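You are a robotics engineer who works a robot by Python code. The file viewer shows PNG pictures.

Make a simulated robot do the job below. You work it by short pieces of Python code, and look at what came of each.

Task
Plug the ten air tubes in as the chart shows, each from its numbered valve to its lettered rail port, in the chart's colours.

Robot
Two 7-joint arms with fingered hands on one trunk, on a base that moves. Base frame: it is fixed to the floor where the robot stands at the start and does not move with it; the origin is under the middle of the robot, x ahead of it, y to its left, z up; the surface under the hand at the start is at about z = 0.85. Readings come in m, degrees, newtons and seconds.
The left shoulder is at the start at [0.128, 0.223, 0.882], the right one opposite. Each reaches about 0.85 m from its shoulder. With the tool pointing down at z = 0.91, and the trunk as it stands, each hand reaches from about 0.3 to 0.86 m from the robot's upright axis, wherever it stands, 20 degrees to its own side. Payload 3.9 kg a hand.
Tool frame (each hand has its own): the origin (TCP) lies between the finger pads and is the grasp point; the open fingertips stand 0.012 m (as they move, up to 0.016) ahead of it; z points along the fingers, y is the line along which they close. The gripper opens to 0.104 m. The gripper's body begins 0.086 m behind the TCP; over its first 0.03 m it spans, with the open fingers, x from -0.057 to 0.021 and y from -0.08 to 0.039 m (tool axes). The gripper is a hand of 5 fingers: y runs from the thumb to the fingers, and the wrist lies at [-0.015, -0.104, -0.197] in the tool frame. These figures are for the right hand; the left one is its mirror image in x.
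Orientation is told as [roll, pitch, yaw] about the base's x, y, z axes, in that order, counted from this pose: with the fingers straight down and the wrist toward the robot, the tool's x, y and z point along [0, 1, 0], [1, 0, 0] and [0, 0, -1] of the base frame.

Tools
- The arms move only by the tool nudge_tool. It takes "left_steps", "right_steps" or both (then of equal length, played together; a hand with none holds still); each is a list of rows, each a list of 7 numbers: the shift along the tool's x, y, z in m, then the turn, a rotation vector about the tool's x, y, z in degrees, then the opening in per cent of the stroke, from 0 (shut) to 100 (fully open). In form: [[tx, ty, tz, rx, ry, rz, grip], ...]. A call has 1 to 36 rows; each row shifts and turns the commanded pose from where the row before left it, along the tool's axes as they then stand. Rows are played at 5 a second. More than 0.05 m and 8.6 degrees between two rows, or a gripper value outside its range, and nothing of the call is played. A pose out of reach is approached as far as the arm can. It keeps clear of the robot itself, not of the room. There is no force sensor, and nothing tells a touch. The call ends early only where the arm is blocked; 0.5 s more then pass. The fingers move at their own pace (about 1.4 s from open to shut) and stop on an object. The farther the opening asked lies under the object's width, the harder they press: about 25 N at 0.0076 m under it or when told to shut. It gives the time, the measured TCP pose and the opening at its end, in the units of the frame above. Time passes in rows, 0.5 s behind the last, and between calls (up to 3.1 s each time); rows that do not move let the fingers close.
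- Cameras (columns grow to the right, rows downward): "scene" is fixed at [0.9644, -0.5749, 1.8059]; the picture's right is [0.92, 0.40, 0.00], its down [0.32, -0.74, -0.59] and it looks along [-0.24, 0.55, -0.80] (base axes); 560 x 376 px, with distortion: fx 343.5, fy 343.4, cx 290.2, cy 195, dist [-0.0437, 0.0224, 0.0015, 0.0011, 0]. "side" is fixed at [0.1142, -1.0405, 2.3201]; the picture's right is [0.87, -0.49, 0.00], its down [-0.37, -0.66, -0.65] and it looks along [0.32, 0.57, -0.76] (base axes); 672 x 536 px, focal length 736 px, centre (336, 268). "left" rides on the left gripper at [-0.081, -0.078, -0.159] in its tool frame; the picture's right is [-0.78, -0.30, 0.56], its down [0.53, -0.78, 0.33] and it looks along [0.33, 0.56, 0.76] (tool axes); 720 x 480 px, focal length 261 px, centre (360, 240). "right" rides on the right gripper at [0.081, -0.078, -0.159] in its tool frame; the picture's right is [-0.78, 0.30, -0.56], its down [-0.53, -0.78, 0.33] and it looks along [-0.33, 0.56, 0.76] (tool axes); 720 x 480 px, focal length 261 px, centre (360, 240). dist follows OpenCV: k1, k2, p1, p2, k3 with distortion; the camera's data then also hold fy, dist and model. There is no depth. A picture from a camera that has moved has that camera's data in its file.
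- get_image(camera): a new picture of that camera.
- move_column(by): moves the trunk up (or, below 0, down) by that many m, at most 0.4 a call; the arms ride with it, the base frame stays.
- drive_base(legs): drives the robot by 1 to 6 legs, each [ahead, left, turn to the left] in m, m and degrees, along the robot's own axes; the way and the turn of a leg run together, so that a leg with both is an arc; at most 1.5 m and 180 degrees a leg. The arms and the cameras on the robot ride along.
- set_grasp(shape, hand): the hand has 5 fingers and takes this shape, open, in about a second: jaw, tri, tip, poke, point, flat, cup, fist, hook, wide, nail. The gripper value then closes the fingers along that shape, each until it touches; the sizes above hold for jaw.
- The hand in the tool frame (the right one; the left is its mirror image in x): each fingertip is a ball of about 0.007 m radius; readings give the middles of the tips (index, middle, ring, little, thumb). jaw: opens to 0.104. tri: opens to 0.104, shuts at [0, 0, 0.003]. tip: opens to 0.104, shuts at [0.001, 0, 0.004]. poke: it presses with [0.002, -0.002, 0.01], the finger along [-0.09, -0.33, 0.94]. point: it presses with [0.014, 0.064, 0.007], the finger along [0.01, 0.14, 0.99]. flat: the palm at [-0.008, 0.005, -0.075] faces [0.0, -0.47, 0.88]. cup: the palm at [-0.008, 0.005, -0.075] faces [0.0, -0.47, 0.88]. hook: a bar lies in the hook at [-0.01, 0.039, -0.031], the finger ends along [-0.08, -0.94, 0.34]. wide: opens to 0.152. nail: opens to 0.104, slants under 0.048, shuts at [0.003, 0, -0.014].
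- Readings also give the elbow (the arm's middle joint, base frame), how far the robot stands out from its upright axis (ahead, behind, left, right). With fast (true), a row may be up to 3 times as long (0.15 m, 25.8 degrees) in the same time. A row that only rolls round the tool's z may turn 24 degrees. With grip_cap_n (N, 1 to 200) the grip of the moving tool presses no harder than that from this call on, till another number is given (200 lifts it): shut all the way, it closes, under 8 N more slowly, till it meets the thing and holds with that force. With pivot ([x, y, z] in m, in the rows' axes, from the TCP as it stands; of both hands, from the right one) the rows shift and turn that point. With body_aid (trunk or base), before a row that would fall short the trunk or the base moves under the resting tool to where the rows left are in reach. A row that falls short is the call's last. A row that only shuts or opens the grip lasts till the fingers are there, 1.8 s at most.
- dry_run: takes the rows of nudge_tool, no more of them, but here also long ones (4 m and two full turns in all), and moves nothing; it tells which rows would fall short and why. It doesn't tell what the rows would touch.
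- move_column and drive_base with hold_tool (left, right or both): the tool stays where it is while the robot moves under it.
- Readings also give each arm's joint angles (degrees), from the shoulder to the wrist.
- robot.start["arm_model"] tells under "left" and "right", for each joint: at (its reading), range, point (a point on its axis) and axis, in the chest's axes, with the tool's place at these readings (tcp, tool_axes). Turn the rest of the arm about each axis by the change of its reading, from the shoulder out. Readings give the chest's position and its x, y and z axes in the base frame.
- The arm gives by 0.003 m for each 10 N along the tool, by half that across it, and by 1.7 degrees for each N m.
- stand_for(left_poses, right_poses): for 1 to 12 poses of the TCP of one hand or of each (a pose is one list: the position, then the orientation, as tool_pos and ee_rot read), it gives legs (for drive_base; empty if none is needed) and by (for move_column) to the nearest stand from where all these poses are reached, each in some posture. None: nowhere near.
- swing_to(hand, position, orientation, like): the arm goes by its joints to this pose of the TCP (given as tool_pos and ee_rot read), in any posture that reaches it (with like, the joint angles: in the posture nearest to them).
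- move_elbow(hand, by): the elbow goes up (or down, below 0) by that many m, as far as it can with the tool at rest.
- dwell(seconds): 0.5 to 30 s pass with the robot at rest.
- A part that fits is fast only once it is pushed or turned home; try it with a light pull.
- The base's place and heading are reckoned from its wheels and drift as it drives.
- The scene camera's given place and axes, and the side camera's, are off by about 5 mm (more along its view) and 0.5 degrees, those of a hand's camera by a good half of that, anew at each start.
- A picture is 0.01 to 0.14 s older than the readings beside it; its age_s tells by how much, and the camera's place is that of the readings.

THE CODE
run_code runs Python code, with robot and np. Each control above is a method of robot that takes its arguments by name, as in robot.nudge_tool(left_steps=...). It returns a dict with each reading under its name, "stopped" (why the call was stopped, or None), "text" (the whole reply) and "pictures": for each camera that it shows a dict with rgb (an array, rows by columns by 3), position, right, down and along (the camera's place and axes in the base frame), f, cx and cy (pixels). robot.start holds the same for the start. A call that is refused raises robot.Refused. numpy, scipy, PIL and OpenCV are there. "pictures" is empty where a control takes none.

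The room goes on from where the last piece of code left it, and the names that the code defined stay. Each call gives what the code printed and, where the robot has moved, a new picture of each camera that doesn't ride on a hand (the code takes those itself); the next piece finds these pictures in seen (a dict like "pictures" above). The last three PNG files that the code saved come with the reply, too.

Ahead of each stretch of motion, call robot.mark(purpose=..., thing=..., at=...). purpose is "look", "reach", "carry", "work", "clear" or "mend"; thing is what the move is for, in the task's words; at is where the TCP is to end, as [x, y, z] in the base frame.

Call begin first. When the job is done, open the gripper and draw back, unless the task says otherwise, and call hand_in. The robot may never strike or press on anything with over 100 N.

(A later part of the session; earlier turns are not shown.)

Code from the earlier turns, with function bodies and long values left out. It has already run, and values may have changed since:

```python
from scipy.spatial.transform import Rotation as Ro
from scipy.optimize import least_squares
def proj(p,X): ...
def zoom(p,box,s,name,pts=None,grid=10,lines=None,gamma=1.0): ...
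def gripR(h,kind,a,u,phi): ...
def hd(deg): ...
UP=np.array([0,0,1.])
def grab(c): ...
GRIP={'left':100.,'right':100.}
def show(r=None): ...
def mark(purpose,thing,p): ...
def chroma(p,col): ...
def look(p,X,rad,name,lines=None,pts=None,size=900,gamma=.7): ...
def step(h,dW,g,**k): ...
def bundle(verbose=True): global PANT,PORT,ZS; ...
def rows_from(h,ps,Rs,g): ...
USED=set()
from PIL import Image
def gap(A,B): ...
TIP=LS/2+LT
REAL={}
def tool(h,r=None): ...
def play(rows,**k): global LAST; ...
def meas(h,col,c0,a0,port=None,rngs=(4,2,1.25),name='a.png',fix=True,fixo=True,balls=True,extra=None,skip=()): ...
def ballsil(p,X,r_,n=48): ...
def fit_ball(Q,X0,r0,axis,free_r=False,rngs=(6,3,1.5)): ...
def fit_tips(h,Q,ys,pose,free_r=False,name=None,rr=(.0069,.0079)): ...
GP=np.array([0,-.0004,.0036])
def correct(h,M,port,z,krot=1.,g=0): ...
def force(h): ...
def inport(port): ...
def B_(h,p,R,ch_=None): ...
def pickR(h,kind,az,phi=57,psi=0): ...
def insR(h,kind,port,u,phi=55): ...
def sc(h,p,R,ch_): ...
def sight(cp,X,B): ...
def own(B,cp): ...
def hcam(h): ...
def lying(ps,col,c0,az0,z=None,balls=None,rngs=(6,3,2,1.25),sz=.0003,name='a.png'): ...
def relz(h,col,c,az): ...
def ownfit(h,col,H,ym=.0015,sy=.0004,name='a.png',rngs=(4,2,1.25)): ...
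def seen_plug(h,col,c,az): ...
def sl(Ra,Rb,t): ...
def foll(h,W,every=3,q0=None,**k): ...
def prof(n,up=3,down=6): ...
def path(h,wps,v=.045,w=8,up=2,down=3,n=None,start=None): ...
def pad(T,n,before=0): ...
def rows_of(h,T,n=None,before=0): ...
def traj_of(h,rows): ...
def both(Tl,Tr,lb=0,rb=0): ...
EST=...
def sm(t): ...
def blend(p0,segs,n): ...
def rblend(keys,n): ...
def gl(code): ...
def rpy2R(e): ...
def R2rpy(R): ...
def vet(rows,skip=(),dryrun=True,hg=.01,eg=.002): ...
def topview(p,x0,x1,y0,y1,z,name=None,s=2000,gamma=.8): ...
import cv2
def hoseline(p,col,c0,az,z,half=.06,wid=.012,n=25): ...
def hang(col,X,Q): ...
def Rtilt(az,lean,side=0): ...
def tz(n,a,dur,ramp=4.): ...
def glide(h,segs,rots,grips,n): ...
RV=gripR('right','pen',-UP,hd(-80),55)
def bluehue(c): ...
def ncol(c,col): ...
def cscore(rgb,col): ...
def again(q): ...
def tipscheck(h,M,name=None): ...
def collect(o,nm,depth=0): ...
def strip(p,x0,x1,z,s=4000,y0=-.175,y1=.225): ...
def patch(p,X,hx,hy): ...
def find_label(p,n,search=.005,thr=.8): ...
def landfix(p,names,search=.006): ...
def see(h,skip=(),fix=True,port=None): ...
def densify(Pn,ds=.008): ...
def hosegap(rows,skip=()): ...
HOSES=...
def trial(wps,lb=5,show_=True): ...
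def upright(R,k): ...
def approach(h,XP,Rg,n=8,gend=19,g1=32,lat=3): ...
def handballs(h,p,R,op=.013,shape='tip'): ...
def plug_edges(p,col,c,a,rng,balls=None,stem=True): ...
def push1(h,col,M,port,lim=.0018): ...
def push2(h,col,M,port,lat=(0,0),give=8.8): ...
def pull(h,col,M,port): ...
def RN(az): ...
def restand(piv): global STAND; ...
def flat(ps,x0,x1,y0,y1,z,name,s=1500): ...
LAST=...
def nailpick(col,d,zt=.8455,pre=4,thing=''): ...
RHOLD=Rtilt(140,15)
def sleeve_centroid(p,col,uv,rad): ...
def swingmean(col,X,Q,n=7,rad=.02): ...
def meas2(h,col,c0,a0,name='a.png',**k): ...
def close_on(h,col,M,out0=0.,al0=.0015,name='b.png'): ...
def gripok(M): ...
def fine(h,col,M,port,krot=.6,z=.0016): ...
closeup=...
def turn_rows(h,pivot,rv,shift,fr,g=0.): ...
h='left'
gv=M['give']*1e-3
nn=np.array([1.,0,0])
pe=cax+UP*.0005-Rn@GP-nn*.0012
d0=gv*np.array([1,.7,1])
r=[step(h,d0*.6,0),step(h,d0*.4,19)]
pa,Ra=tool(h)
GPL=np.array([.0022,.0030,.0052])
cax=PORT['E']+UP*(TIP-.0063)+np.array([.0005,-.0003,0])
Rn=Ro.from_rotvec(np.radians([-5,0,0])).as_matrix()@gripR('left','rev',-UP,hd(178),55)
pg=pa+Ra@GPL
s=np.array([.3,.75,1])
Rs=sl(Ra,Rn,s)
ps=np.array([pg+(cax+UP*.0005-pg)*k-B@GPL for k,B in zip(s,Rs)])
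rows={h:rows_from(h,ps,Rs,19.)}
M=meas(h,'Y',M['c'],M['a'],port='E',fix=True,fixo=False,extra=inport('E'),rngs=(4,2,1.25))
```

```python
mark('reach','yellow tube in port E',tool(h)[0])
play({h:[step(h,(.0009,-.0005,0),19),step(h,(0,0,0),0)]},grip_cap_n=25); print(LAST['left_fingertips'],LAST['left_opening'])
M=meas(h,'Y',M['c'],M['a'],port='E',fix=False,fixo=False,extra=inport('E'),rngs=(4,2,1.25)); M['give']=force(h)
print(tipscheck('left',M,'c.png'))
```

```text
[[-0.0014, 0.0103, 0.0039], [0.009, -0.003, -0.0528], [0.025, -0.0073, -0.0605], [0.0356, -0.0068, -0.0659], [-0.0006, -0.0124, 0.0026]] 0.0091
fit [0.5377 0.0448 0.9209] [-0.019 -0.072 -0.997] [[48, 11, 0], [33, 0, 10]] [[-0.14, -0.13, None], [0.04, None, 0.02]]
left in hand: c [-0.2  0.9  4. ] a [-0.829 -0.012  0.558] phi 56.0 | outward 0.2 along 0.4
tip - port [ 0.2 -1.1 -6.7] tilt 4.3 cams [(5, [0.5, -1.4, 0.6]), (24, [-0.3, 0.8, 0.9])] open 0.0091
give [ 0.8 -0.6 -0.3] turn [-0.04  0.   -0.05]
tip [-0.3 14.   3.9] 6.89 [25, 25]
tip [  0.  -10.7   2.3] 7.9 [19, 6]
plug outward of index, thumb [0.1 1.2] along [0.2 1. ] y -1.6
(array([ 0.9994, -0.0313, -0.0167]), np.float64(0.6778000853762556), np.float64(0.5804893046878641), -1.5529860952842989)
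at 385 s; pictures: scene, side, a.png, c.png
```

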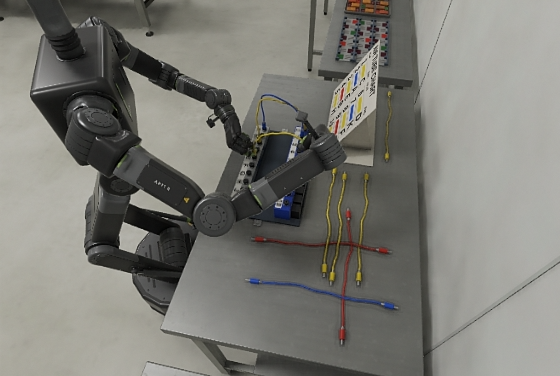

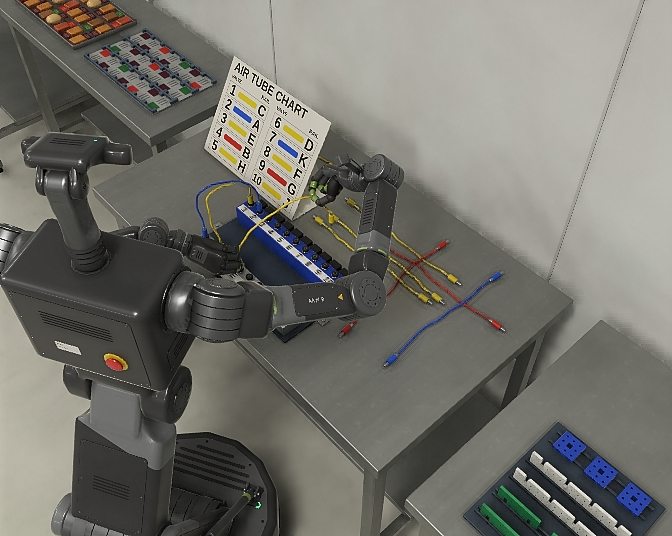

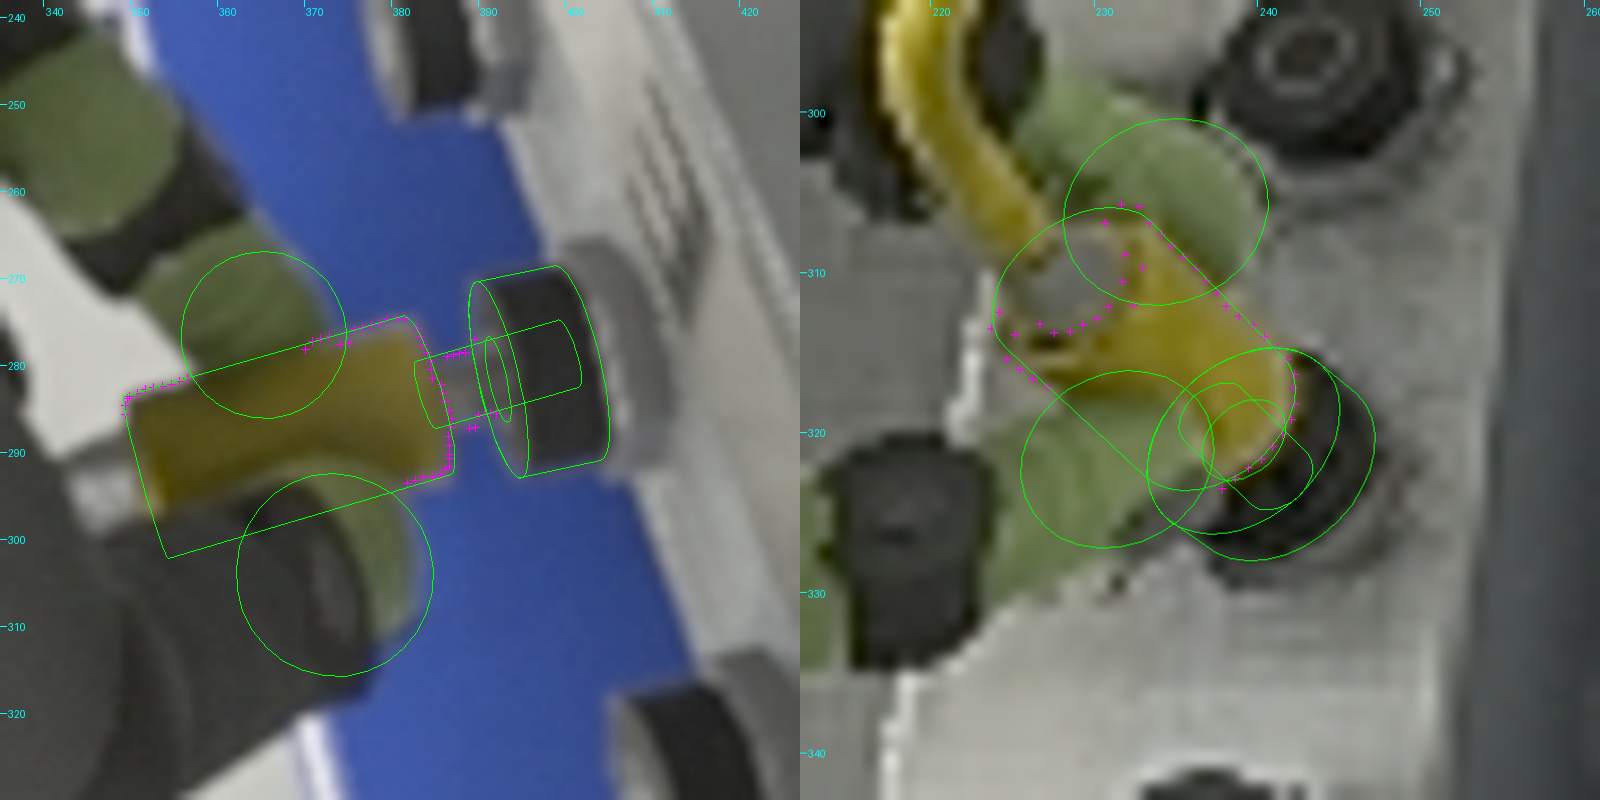

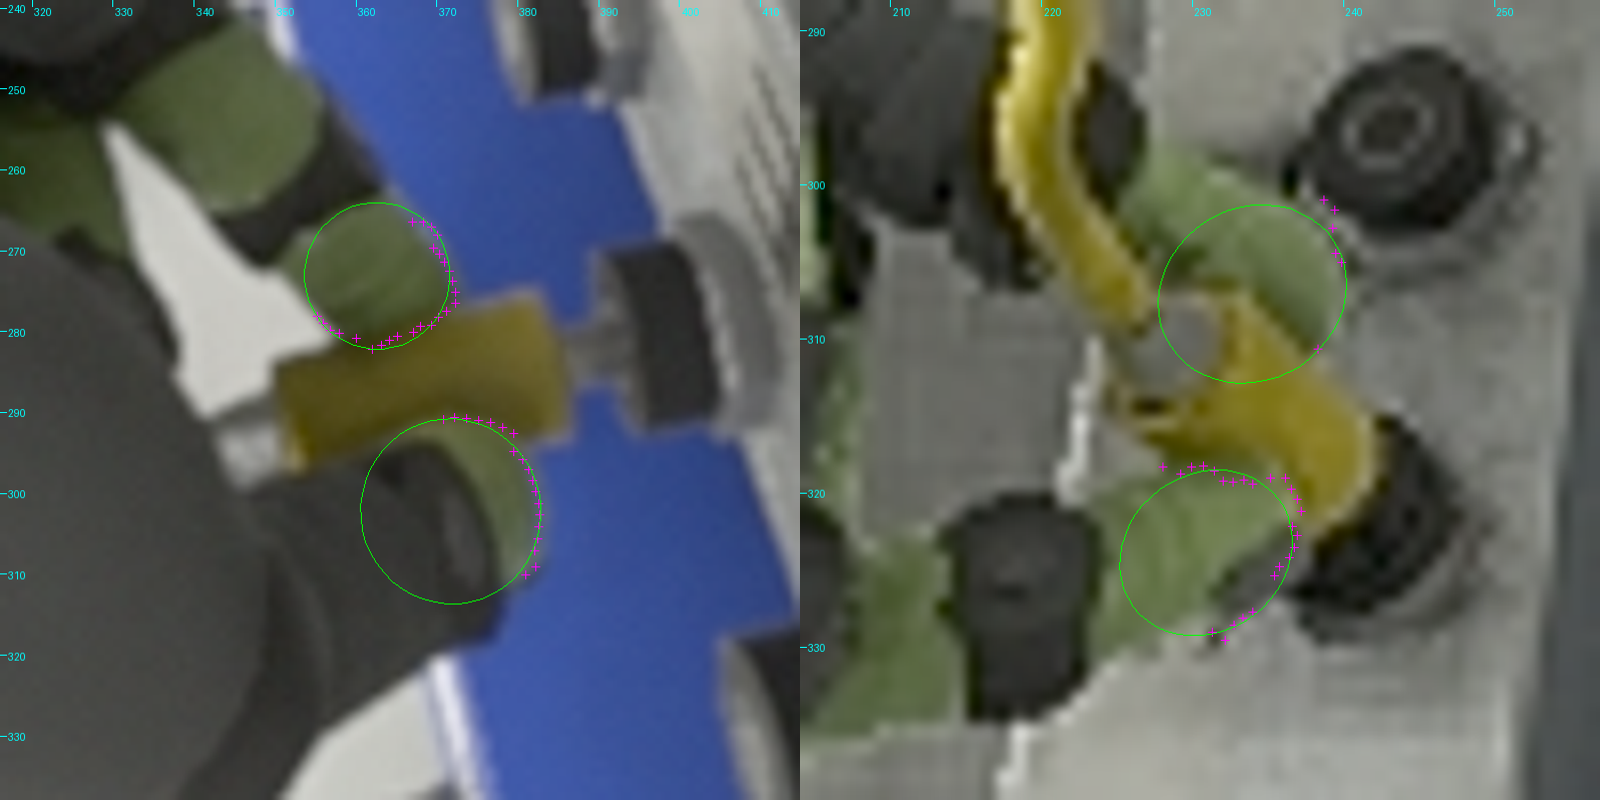

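```python
pa,Ra=tool(h); pv=pa+Ra@GP
mark('work','yellow tube into port E',pa-UP*.016)
rows={h:turn_rows(h,pv,[-1.5,0,0],(-.0006,-.0002,-.016),[.24,.3,.27,.19],0.)}
play(rows); print(LAST['left_fingertips'],LAST['left_opening'])
M=meas(h,'Y',PORT['E']+UP*.015,-UP,port='E',fix=False,fixo=False,extra=inport('E'),rngs=(6,3,2,1.25)); M['give']=force(h); closeup(M,'E')
```

```text
[[-0.0014, 0.0103, 0.0039], [0.0082, -0.0011, -0.0582], [0.0257, -0.0047, -0.0649], [0.0372, -0.0054, -0.0711], [0.0022, -0.0108, 0.0028]] 0.0092
fit [0.5375 0.0436 0.9148] [ 0.019  0.017 -1.   ] [[58, 0, 0], [31, 0, 9]] [[0.05, None, None], [-0.08, None, 0.08]]
left in hand: c [2.6 1.5 2.3] a [-0.808 -0.131  0.574] phi 54.6 | outward 0.5 along -3.1
tip - port [  0.9  -0.1 -12.8] tilt 1.5 cams [(4, [-0.4, -0.4, -0.2]), (25, [2.2, 1.7, 1.1])] open 0.0092
give [ 0.9 -1.4  6.3] turn [-0.21 -0.56 -0.12]
at 386 s; pictures: scene, side, a.png, b.png
```

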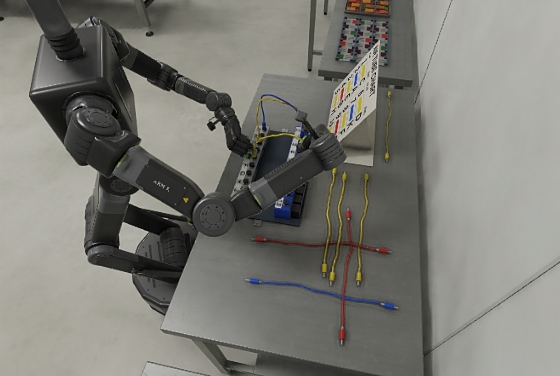

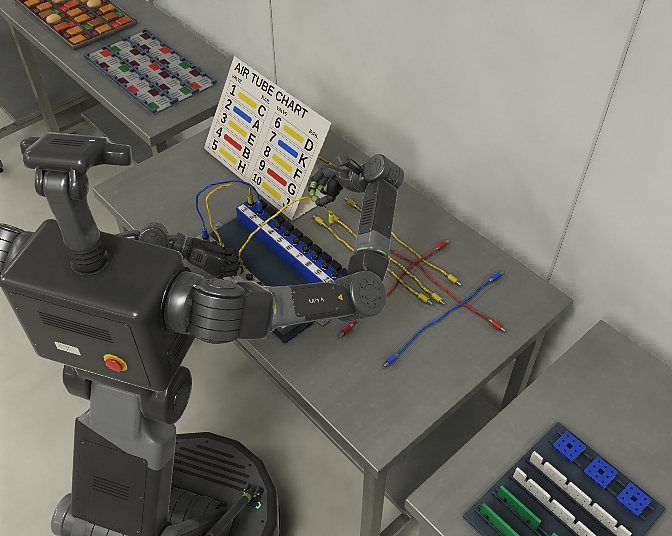

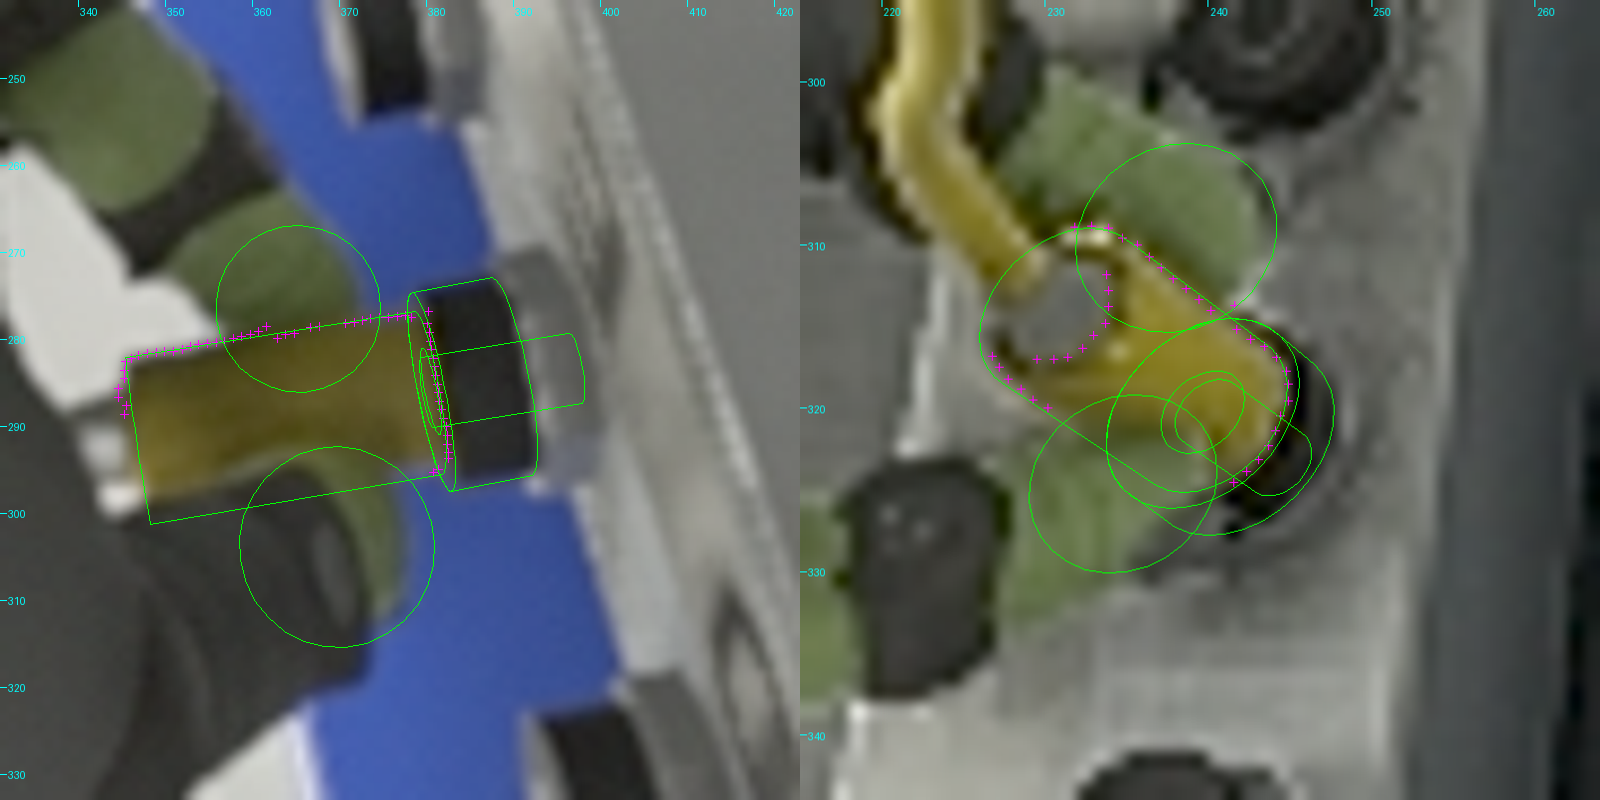

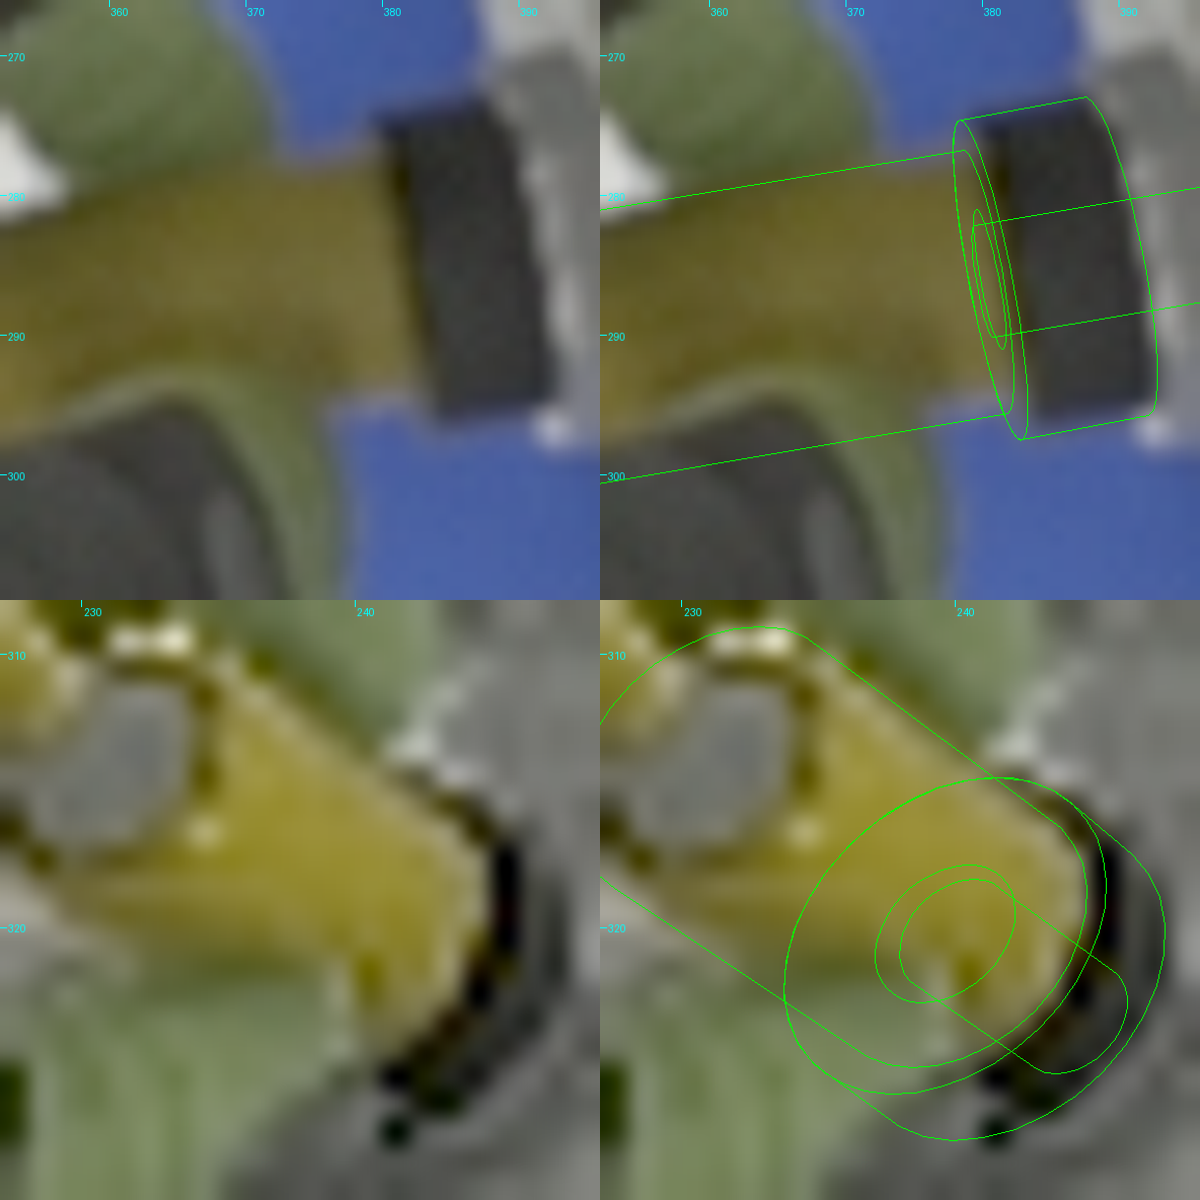

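```python
M=pull(h,'Y',M,'E')
```

```text
fit [0.5372 0.0451 0.9147] [ 0.029 -0.047 -0.998] [[55, 0, 0], [32, 0, 9]] [[0.0, None, None], [-0.13, None, 0.91]]
left in hand: c [-0.   0.6  3.6] a [-0.801 -0.062  0.596] phi 53.3 | outward -0.0 along -0.1
tip - port [  0.9  -0.2 -12.9] tilt 3.1 cams [(4, [-0.4, -0.8, -0.2]), (25, [-0.7, 0.7, 1.5])] open 0.0086
give [ 1.  -0.5 -1.1] turn [ 0.17  0.06 -0.14]
at 387 s; pictures: scene, side, c.png
```

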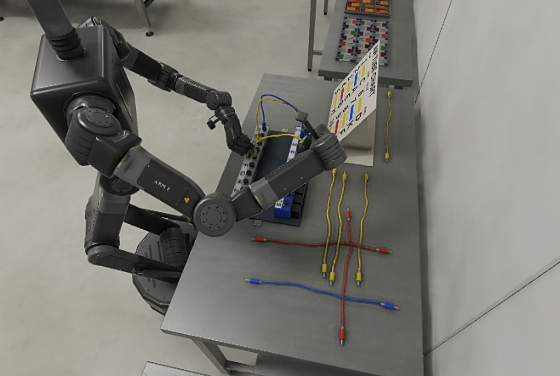

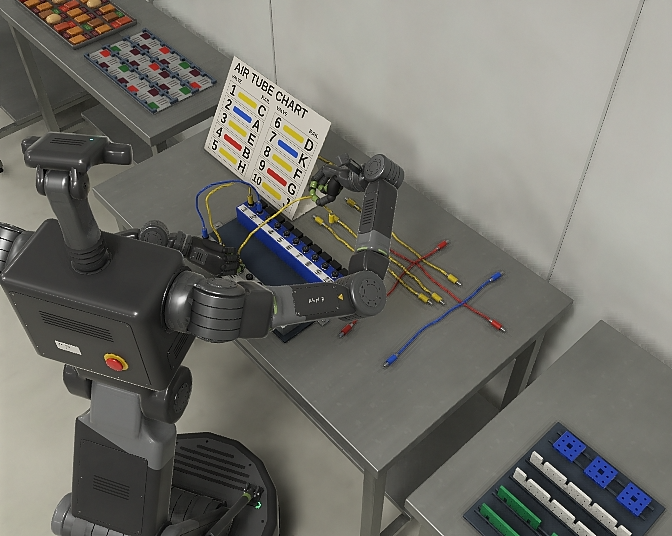

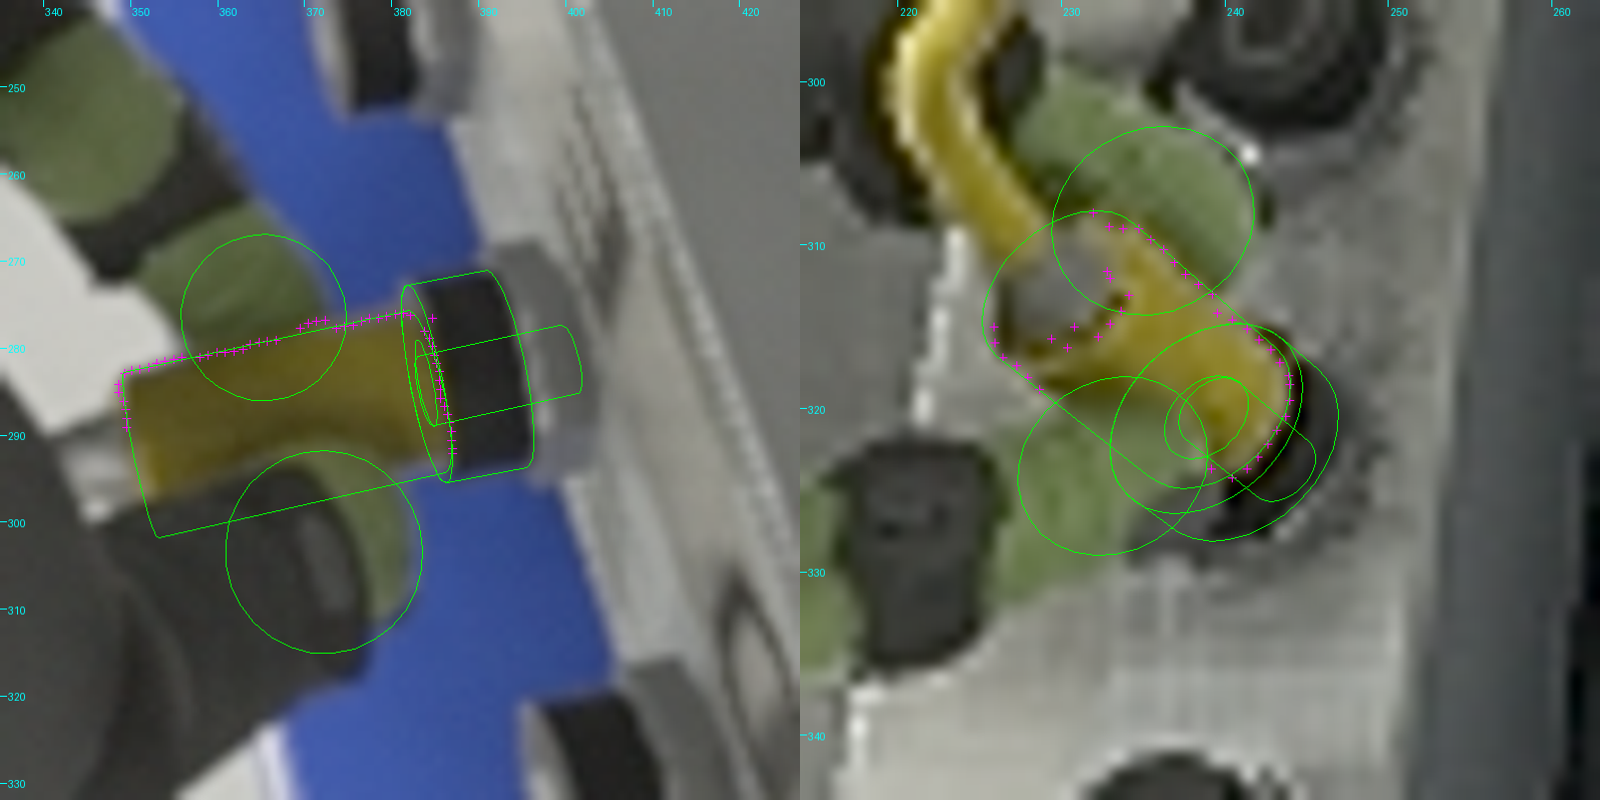

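```python
USED.add('E')
qr=see('right',fix=True); ql=see('left',fix=False)
Image.fromarray(np.concatenate([qr['rgb'],ql['rgb']],0)).resize((1080,1440),Image.LANCZOS).save('a.png'); print(RV,RHOLD if 'RHOLD' in globals() else None)
print(tool('right'))
```

```text
[[-0.0996  0.9848 -0.1422]
 [ 0.5649  0.1736  0.8067]
 [ 0.8192  0.     -0.5736]] [[-0.7399  0.6428 -0.1983]
 [ 0.6209  0.766   0.1664]
 [ 0.2588  0.     -0.9659]]
(array([ 0.7176, -0.0312,  1.0763]), array([[-0.672 ,  0.4241, -0.6071],
       [ 0.3145,  0.9056,  0.2844],
       [ 0.6704,  0.0002, -0.742 ]]))
at 387 s; pictures: a.png
```

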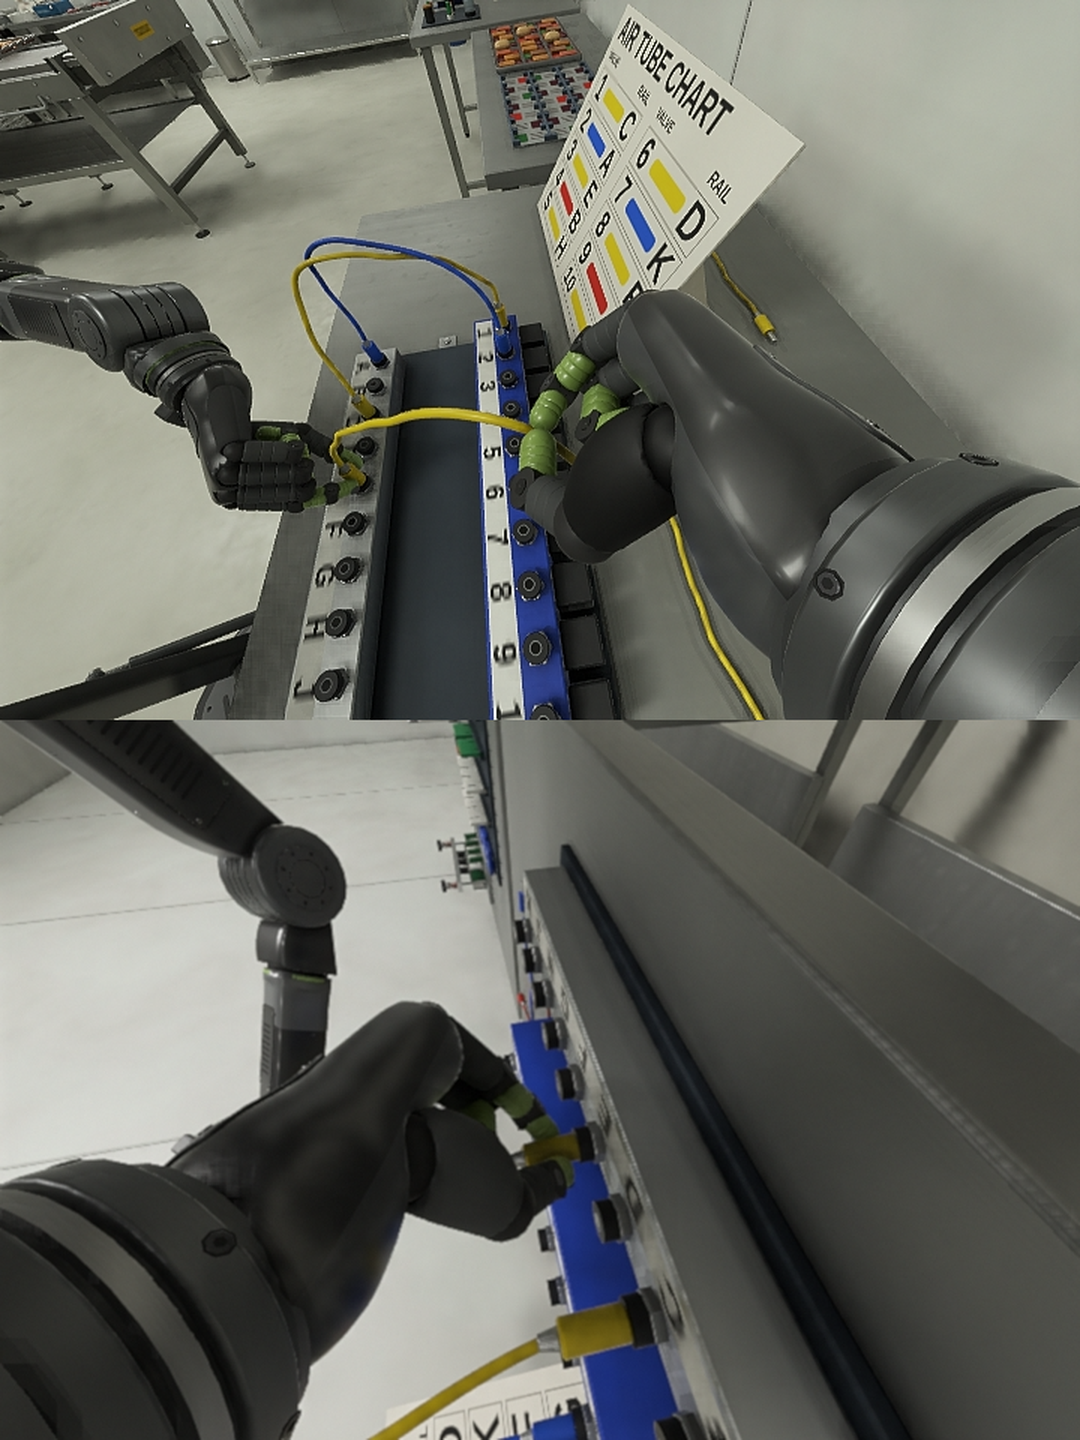

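```python
from scipy.interpolate import CubicSpline
from scipy import ndimage as ndi
def ridge(p,col,th=18):
    ch=chroma(p,col).astype(np.float32); m=ch>th
    sm=cv2.GaussianBlur(ch,(0,0),1.0); dt=ndi.distance_transform_edt(m)+sm*.02*m
    # crest points
    cr=np.zeros_like(m)
    for dy,dx in((0,1),(1,0),(1,1),(1,-1)):
        a=np.roll(dt,(dy,dx),(0,1)); b=np.roll(dt,(-dy,-dx),(0,1)); cr|=(dt>=a)&(dt>=b)&(2*dt-a-b>.6)
    return ndi.distance_transform_edt(~(cr&m)).astype(np.float32)
def hosefit(Q,col,P0,L=None,fix=(0,-1),t0=None,name=None,n=60,wid=None):
    P0=np.array(P0,float); k=len(P0); s=np.linspace(0,1,k); u=np.linspace(0,1,n); D=[ridge(q,col) for q in Q]; fr=[i for i in range(k) if i not in [f%k for f in fix]]
    def curve(x):
        P=P0.copy(); P[fr]=x.reshape(-1,3); return CubicSpline(s,P,bc_type=((1,np.array(t0)*(L or .3)) if t0 is not None else 'natural','natural'))(u)
    def res(x,sc_):
        C=curve(x); r=[]
        for q,d in zip(Q,D):
            uv=proj(q,C); e=ndi.map_coordinates(d,[uv[:,1]-.5,uv[:,0]-.5],order=1,mode='nearest'); mm=e*np.linalg.norm(C-q['position'],axis=1)/q['f']*1e3
            w=1 if q['cam'] in('left','right') else .35; r.append(w*np.sqrt(np.log1p((mm/sc_)**2))*sc_)
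        ds=np.linalg.norm(np.diff(C,axis=0),axis=1); r.append((ds-ds.mean())*1e3*.6)
        if L: r.append([(ds.sum()-L)*1e3*.5])
        r.append(np.diff(C,2,axis=0).ravel()*1e3*2); return np.concatenate(r)
    x=P0[fr].ravel()
    for sc_ in(25,10,4): x=least_squares(res,x,args=(sc_,),x_scale=.01,diff_step=None,max_nfev=40).x
    C=curve(x)
    if name:
        ims=[]
        for q in Q:
            uv=proj(q,C); c=(uv.min(0)+uv.max(0))/2; rad=max(np.ptp(uv,axis=0))/2+15
            ims.append(zoom(q,(c[0]-rad,c[1]-rad,c[0]+rad,c[1]+rad),600/(2*rad),None,pts=uv[::3],gamma=.8).resize((600,600)))
        W_=Image.new('RGB',(600*len(ims),600)); [W_.paste(i,(600*j,0)) for j,i in enumerate(ims)]; W_.save(name)
    return C
qs,qd=grab('scene'),grab('side')
pR,RR=tool('right'); clamp=pR+RR@[.003,0,-.008]
top=PORT['E']+UP*.032
P0=[top,top+[0,-.003,.055],top+[.018,-.012,.11],top+[.06,-.035,.15],top+[.12,-.055,.16],clamp]
C=hosefit([qr,qs,qd],'Y',P0,L=None,t0=UP,name='a.png'); print(C[::4].round(3), np.linalg.norm(np.diff(C,axis=0),axis=1).sum())
```

```text
[[ 0.537  0.044  0.934]
 [ 0.541  0.044  0.954]
 [ 0.55   0.044  0.971]
 [ 0.561  0.042  0.987]
 [ 0.571  0.036  1.002]
 [ 0.579  0.029  1.015]
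 [ 0.587  0.021  1.028]
 [ 0.596  0.012  1.041]
 [ 0.606  0.004  1.053]
 [ 0.619 -0.002  1.064]
 [ 0.636 -0.007  1.075]
 [ 0.656 -0.012  1.084]
 [ 0.675 -0.017  1.089]
 [ 0.692 -0.022  1.09 ]
 [ 0.709 -0.028  1.087]] 0.2785450494191956
at 387 s; pictures: a.png
```

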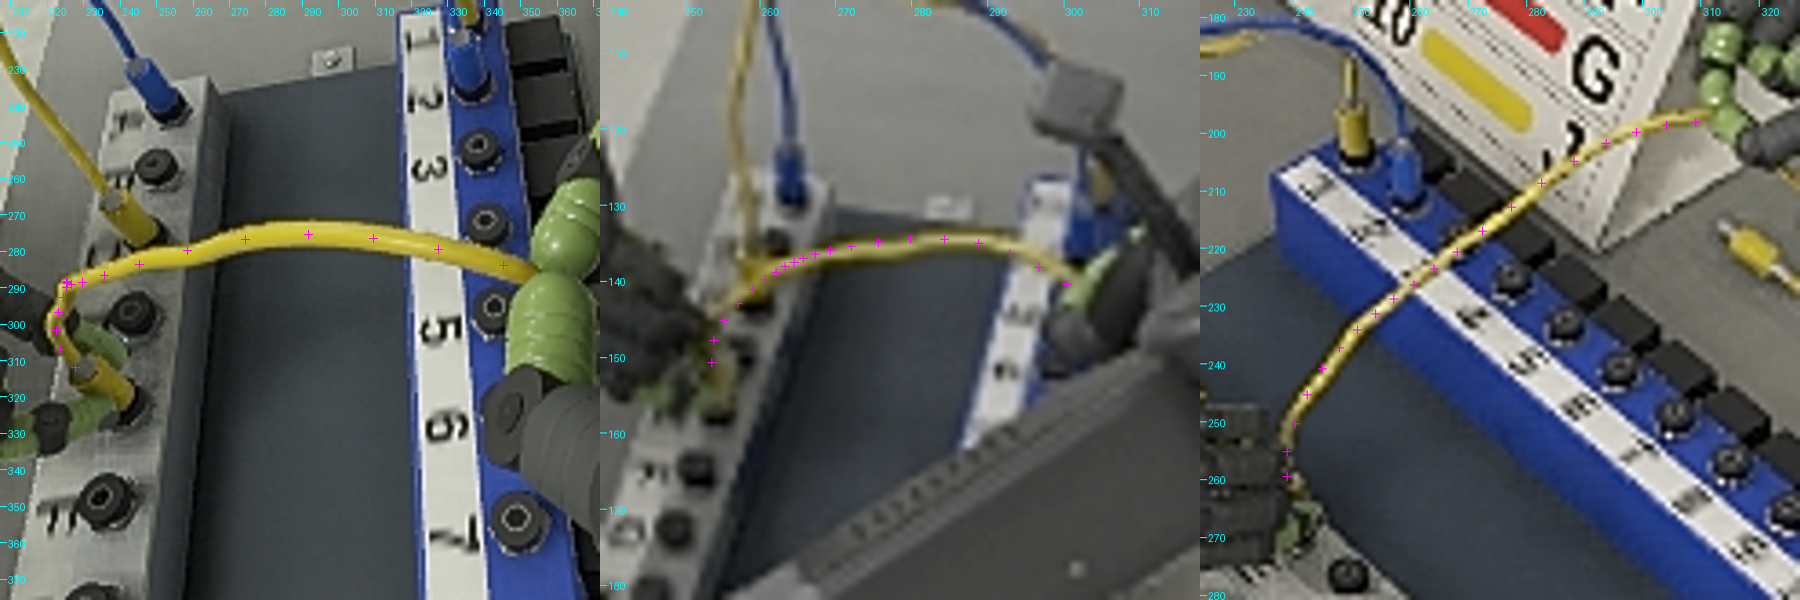

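```python
def along(C,d,end=True):
    s=np.r_[0,np.cumsum(np.linalg.norm(np.diff(C,axis=0),axis=1))]; x=s[-1]-d if end else d
    f=lambda x: np.array([np.interp(x,s,C[:,k]) for k in range(3)]); t=f(x+.008)-f(x-.008); return f(x),t/np.linalg.norm(t)
def ringplan(C,d=.058,phi=38,gw=30,n=None,pullup=.003,u=None,back=.022):
    h='left'; Xh,t=along(C,d); az=np.degrees(np.arctan2(t[1],t[0])); Rr=gripR(h,'rev',-UP,hd(u if u is not None else az+180),phi); pe=Xh+Rr[:,2]*.011
    pa,Ra=tool(h); L=np.linalg.norm(np.diff(C,axis=0),axis=1).sum()
    W=[(pa+UP*.018-Ra[:,2]*.006,Ra,19)]
    for f_,k,b in((.22,.25,back*.8),(.5,.65,back),):
        X_,_=along(C,f_*L,False); R_=sl(Ra,Rr,k); W.append((X_-R_[:,2]*b,R_,gw))
    X_,_=along(C,d+.02); W.append((X_-Rr[:,2]*.012,Rr,gw)); W.append((pe,Rr,gw))
    print('ring at',Xh.round(3),'tangent',t.round(2),'az',round(az))
    return W,pe,Rr
W,pe,Rr=ringplan(C)
pa,Ra=tool('left')
T_=path('left',W,v=.035,w=7,up=3,down=3,start=(pa+UP*.003,Ra,19)) if False else None
```

```text
ring at [ 0.666 -0.014  1.087] tangent [ 0.94 -0.23  0.23] az -14
at 387 s; pictures: none, as the robot has not moved
```

```python
h='left'; EST[h]=None; ql=see('left',fix=True)
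pa,Ra=tool(h); W,pe,Rr=ringplan(C)
g0=GRIP[h]; GRIP[h]=19
T_=path(h,W,v=.035,w=7,up=3,down=3); r=[[0,0,0,0,0,0,19.]]+rows_from(h,*T_); GRIP[h]=g0
rows={h:r}; HOSES['cur']=C
ok=vet(rows,skip=('E',)); hosegap(rows,skip=('cur',))
Tj=traj_of(h,r); print([round(gap(handballs(h,p,R,max(.013,w[6]*.00104)),np.c_[C[3:],np.full(len(C)-3,.0025)]),3) for p,R,w in zip(*Tj,r)])
del HOSES['cur']
```

```text
ring at [ 0.666 -0.014  1.087] tangent [ 0.94 -0.23  0.23] az -14
12 rows; hands gap 0.025 at 11 env {'left': (0.006, 0)}
  left margin 22.0 joint 2 jump 10.0 min|q6| 35.0 err 0.0001 end [66, -1, -56, 70, 84, -69, -90] row max 0.034 3.9
  hoses {'left': (0.041, 3, '1')}
[np.float64(0.016), np.float64(0.019), np.float64(0.009), np.float64(0.01), np.float64(0.015), np.float64(0.017), np.float64(0.018), np.float64(0.017), np.float64(0.015), np.float64(0.012), np.float64(0.013), np.float64(0.014)]
at 387 s; pictures: scene, side
```

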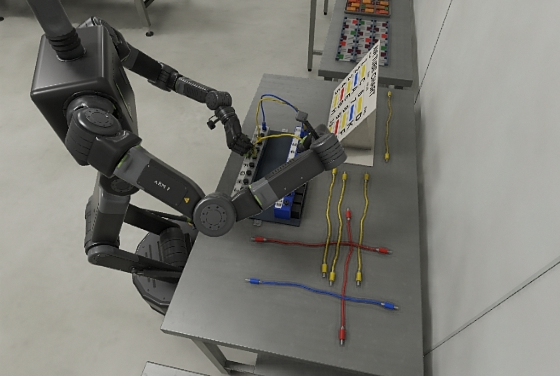

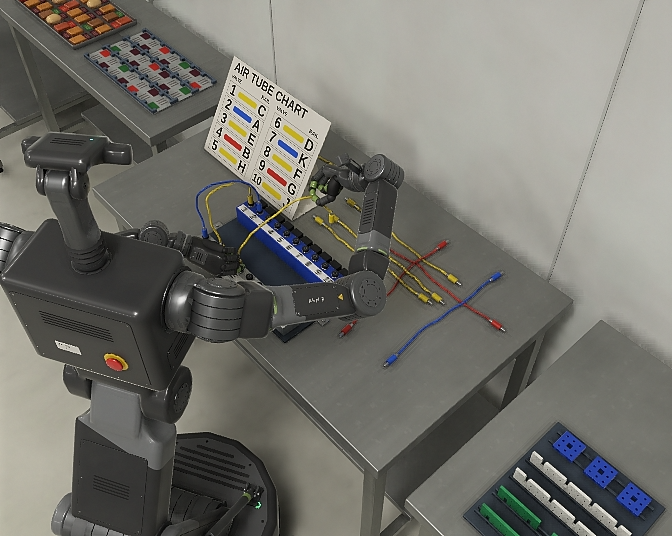

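```python
mark('reach','yellow tube, hose for the hand-over',pe)
play(rows); show()
qr=see('right',fix=False); ql=see('left',fix=True)
Xh,_=along(C,.058)
ims=[look(q,Xh,.075*q['f']/np.linalg.norm(Xh-q['position']),None,size=800,pts=proj(q,C[::2])).resize((800,800)) for q in(ql,qr)]
W_=Image.new('RGB',(1600,800)); [W_.paste(i,(800*j,0)) for j,i in enumerate(ims)]; W_.save('a.png')
Image.fromarray(np.concatenate([qr['rgb'],ql['rgb']],0)).resize((1080,1440),Image.LANCZOS).save('b.png'); print(ql['n'],ql['shift'])
```

```text
left: p [ 0.6718 -0.0163  1.0821] open 0.0303 q [66.2, -0.6, -55.7, 71.6, 83.8, -69.0, -88.9] elbow [0.327 0.234 1.149]
right: p [ 0.7169 -0.0308  1.0758] open 0.0 q [53.2, 39.2, -29.0, 70.4, 98.2, -84.9, -5.4] elbow [ 0.561 -0.356  1.126]
t 391.1 stopped None chest z 1.2695
22 [-0.7327  0.184   0.8155]
at 391 s; pictures: scene, side, a.png, b.png
```

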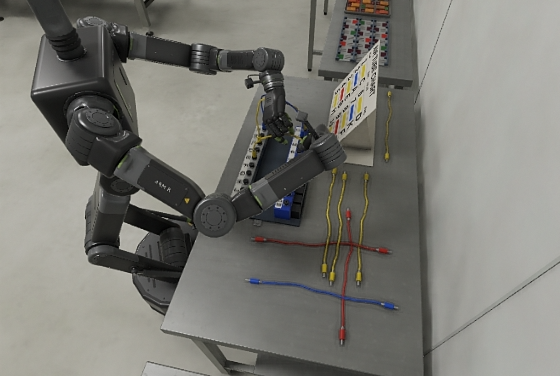

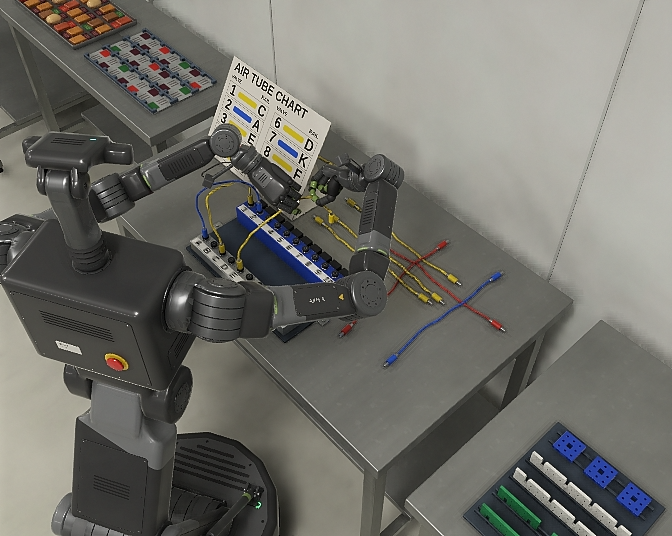

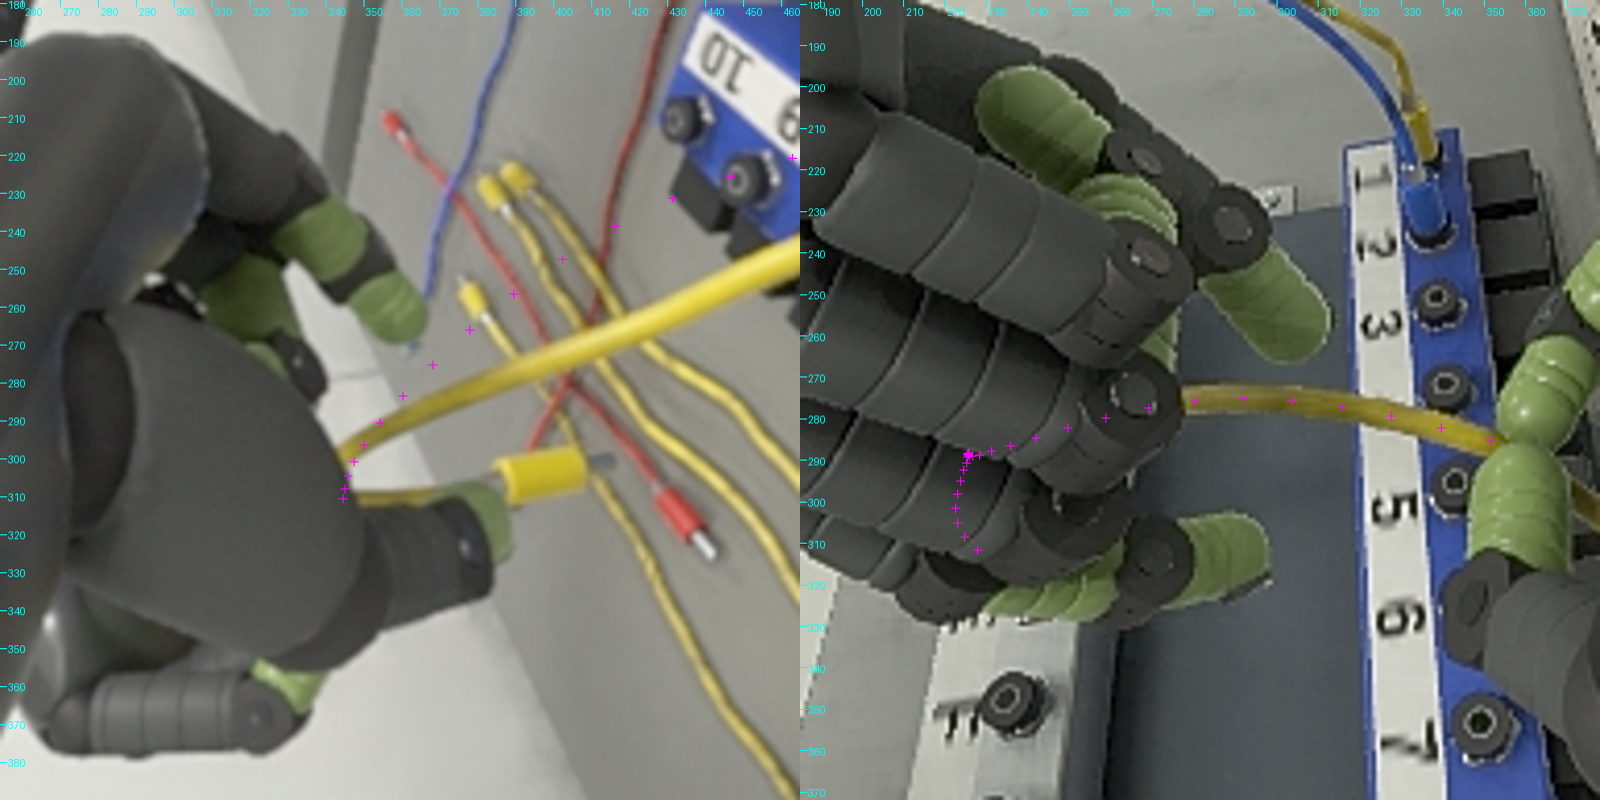

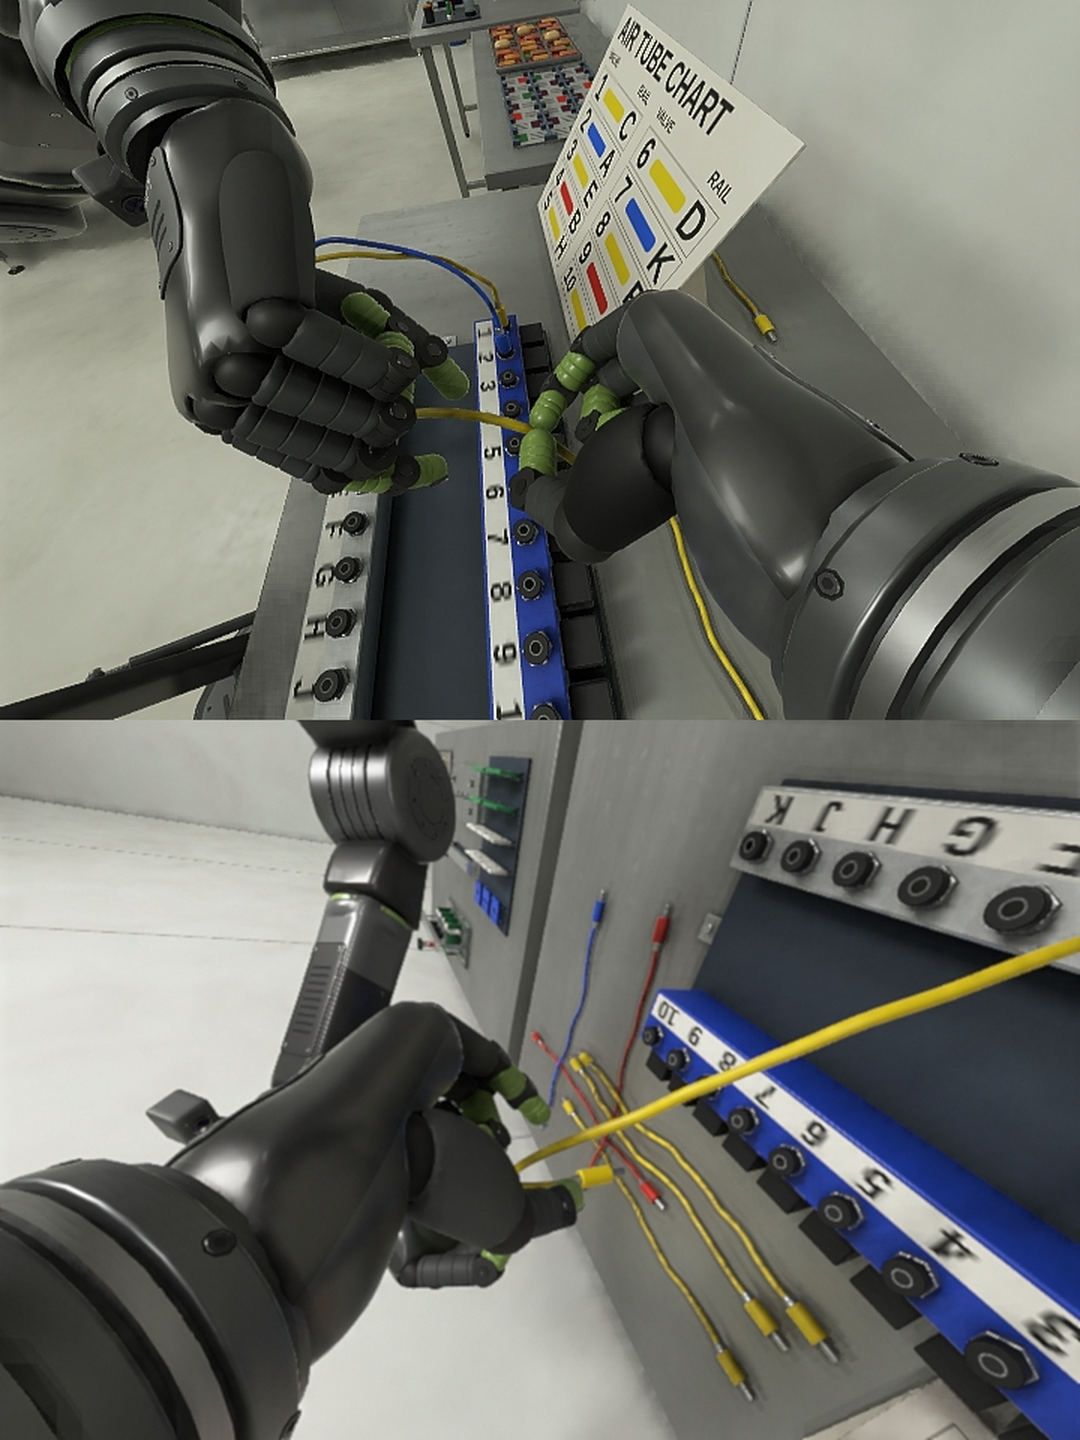

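```python
def inring(h,C):
    p,R=REAL[h]; L=(C-p)@R; i=np.argmin(np.abs(L[:,0])+5*(np.linalg.norm(L,axis=1)>.06)); j=slice(max(i-2,0),i+3); x=np.array([np.polyval(np.polyfit(L[j,0],L[j,k],1),0) for k in(1,2)]); t=L[min(i+2,len(L)-1)]-L[max(i-2,0)]
    print('hose in the',h,'tool frame at x=0: y,z',(x*1e3).round(1),'tangent',(t/np.linalg.norm(t)).round(2)); return x
P0=C[np.linspace(0,59,6).astype(int)]
C=hosefit([ql,qr,qd],'Y',P0,L=None,t0=UP,name='a.png'); print(C[::6].round(3), np.linalg.norm(np.diff(C,axis=0),axis=1).sum()); x=inring('left',C)
```

```text
[[ 0.537  0.044  0.934]
 [ 0.575  0.029  0.988]
 [ 0.637  0.003  1.051]
 [ 0.663 -0.01   1.082]
 [ 0.663 -0.009  1.082]
 [ 0.657 -0.001  1.066]
 [ 0.654  0.004  1.058]
 [ 0.657 -0.002  1.071]
 [ 0.67  -0.014  1.087]
 [ 0.695 -0.024  1.089]] 0.33437211784533266
hose in the left tool frame at x=0: y,z [-1.4 -6. ] tangent [0.93 0.27 0.25]
at 391 s; pictures: a.png
```

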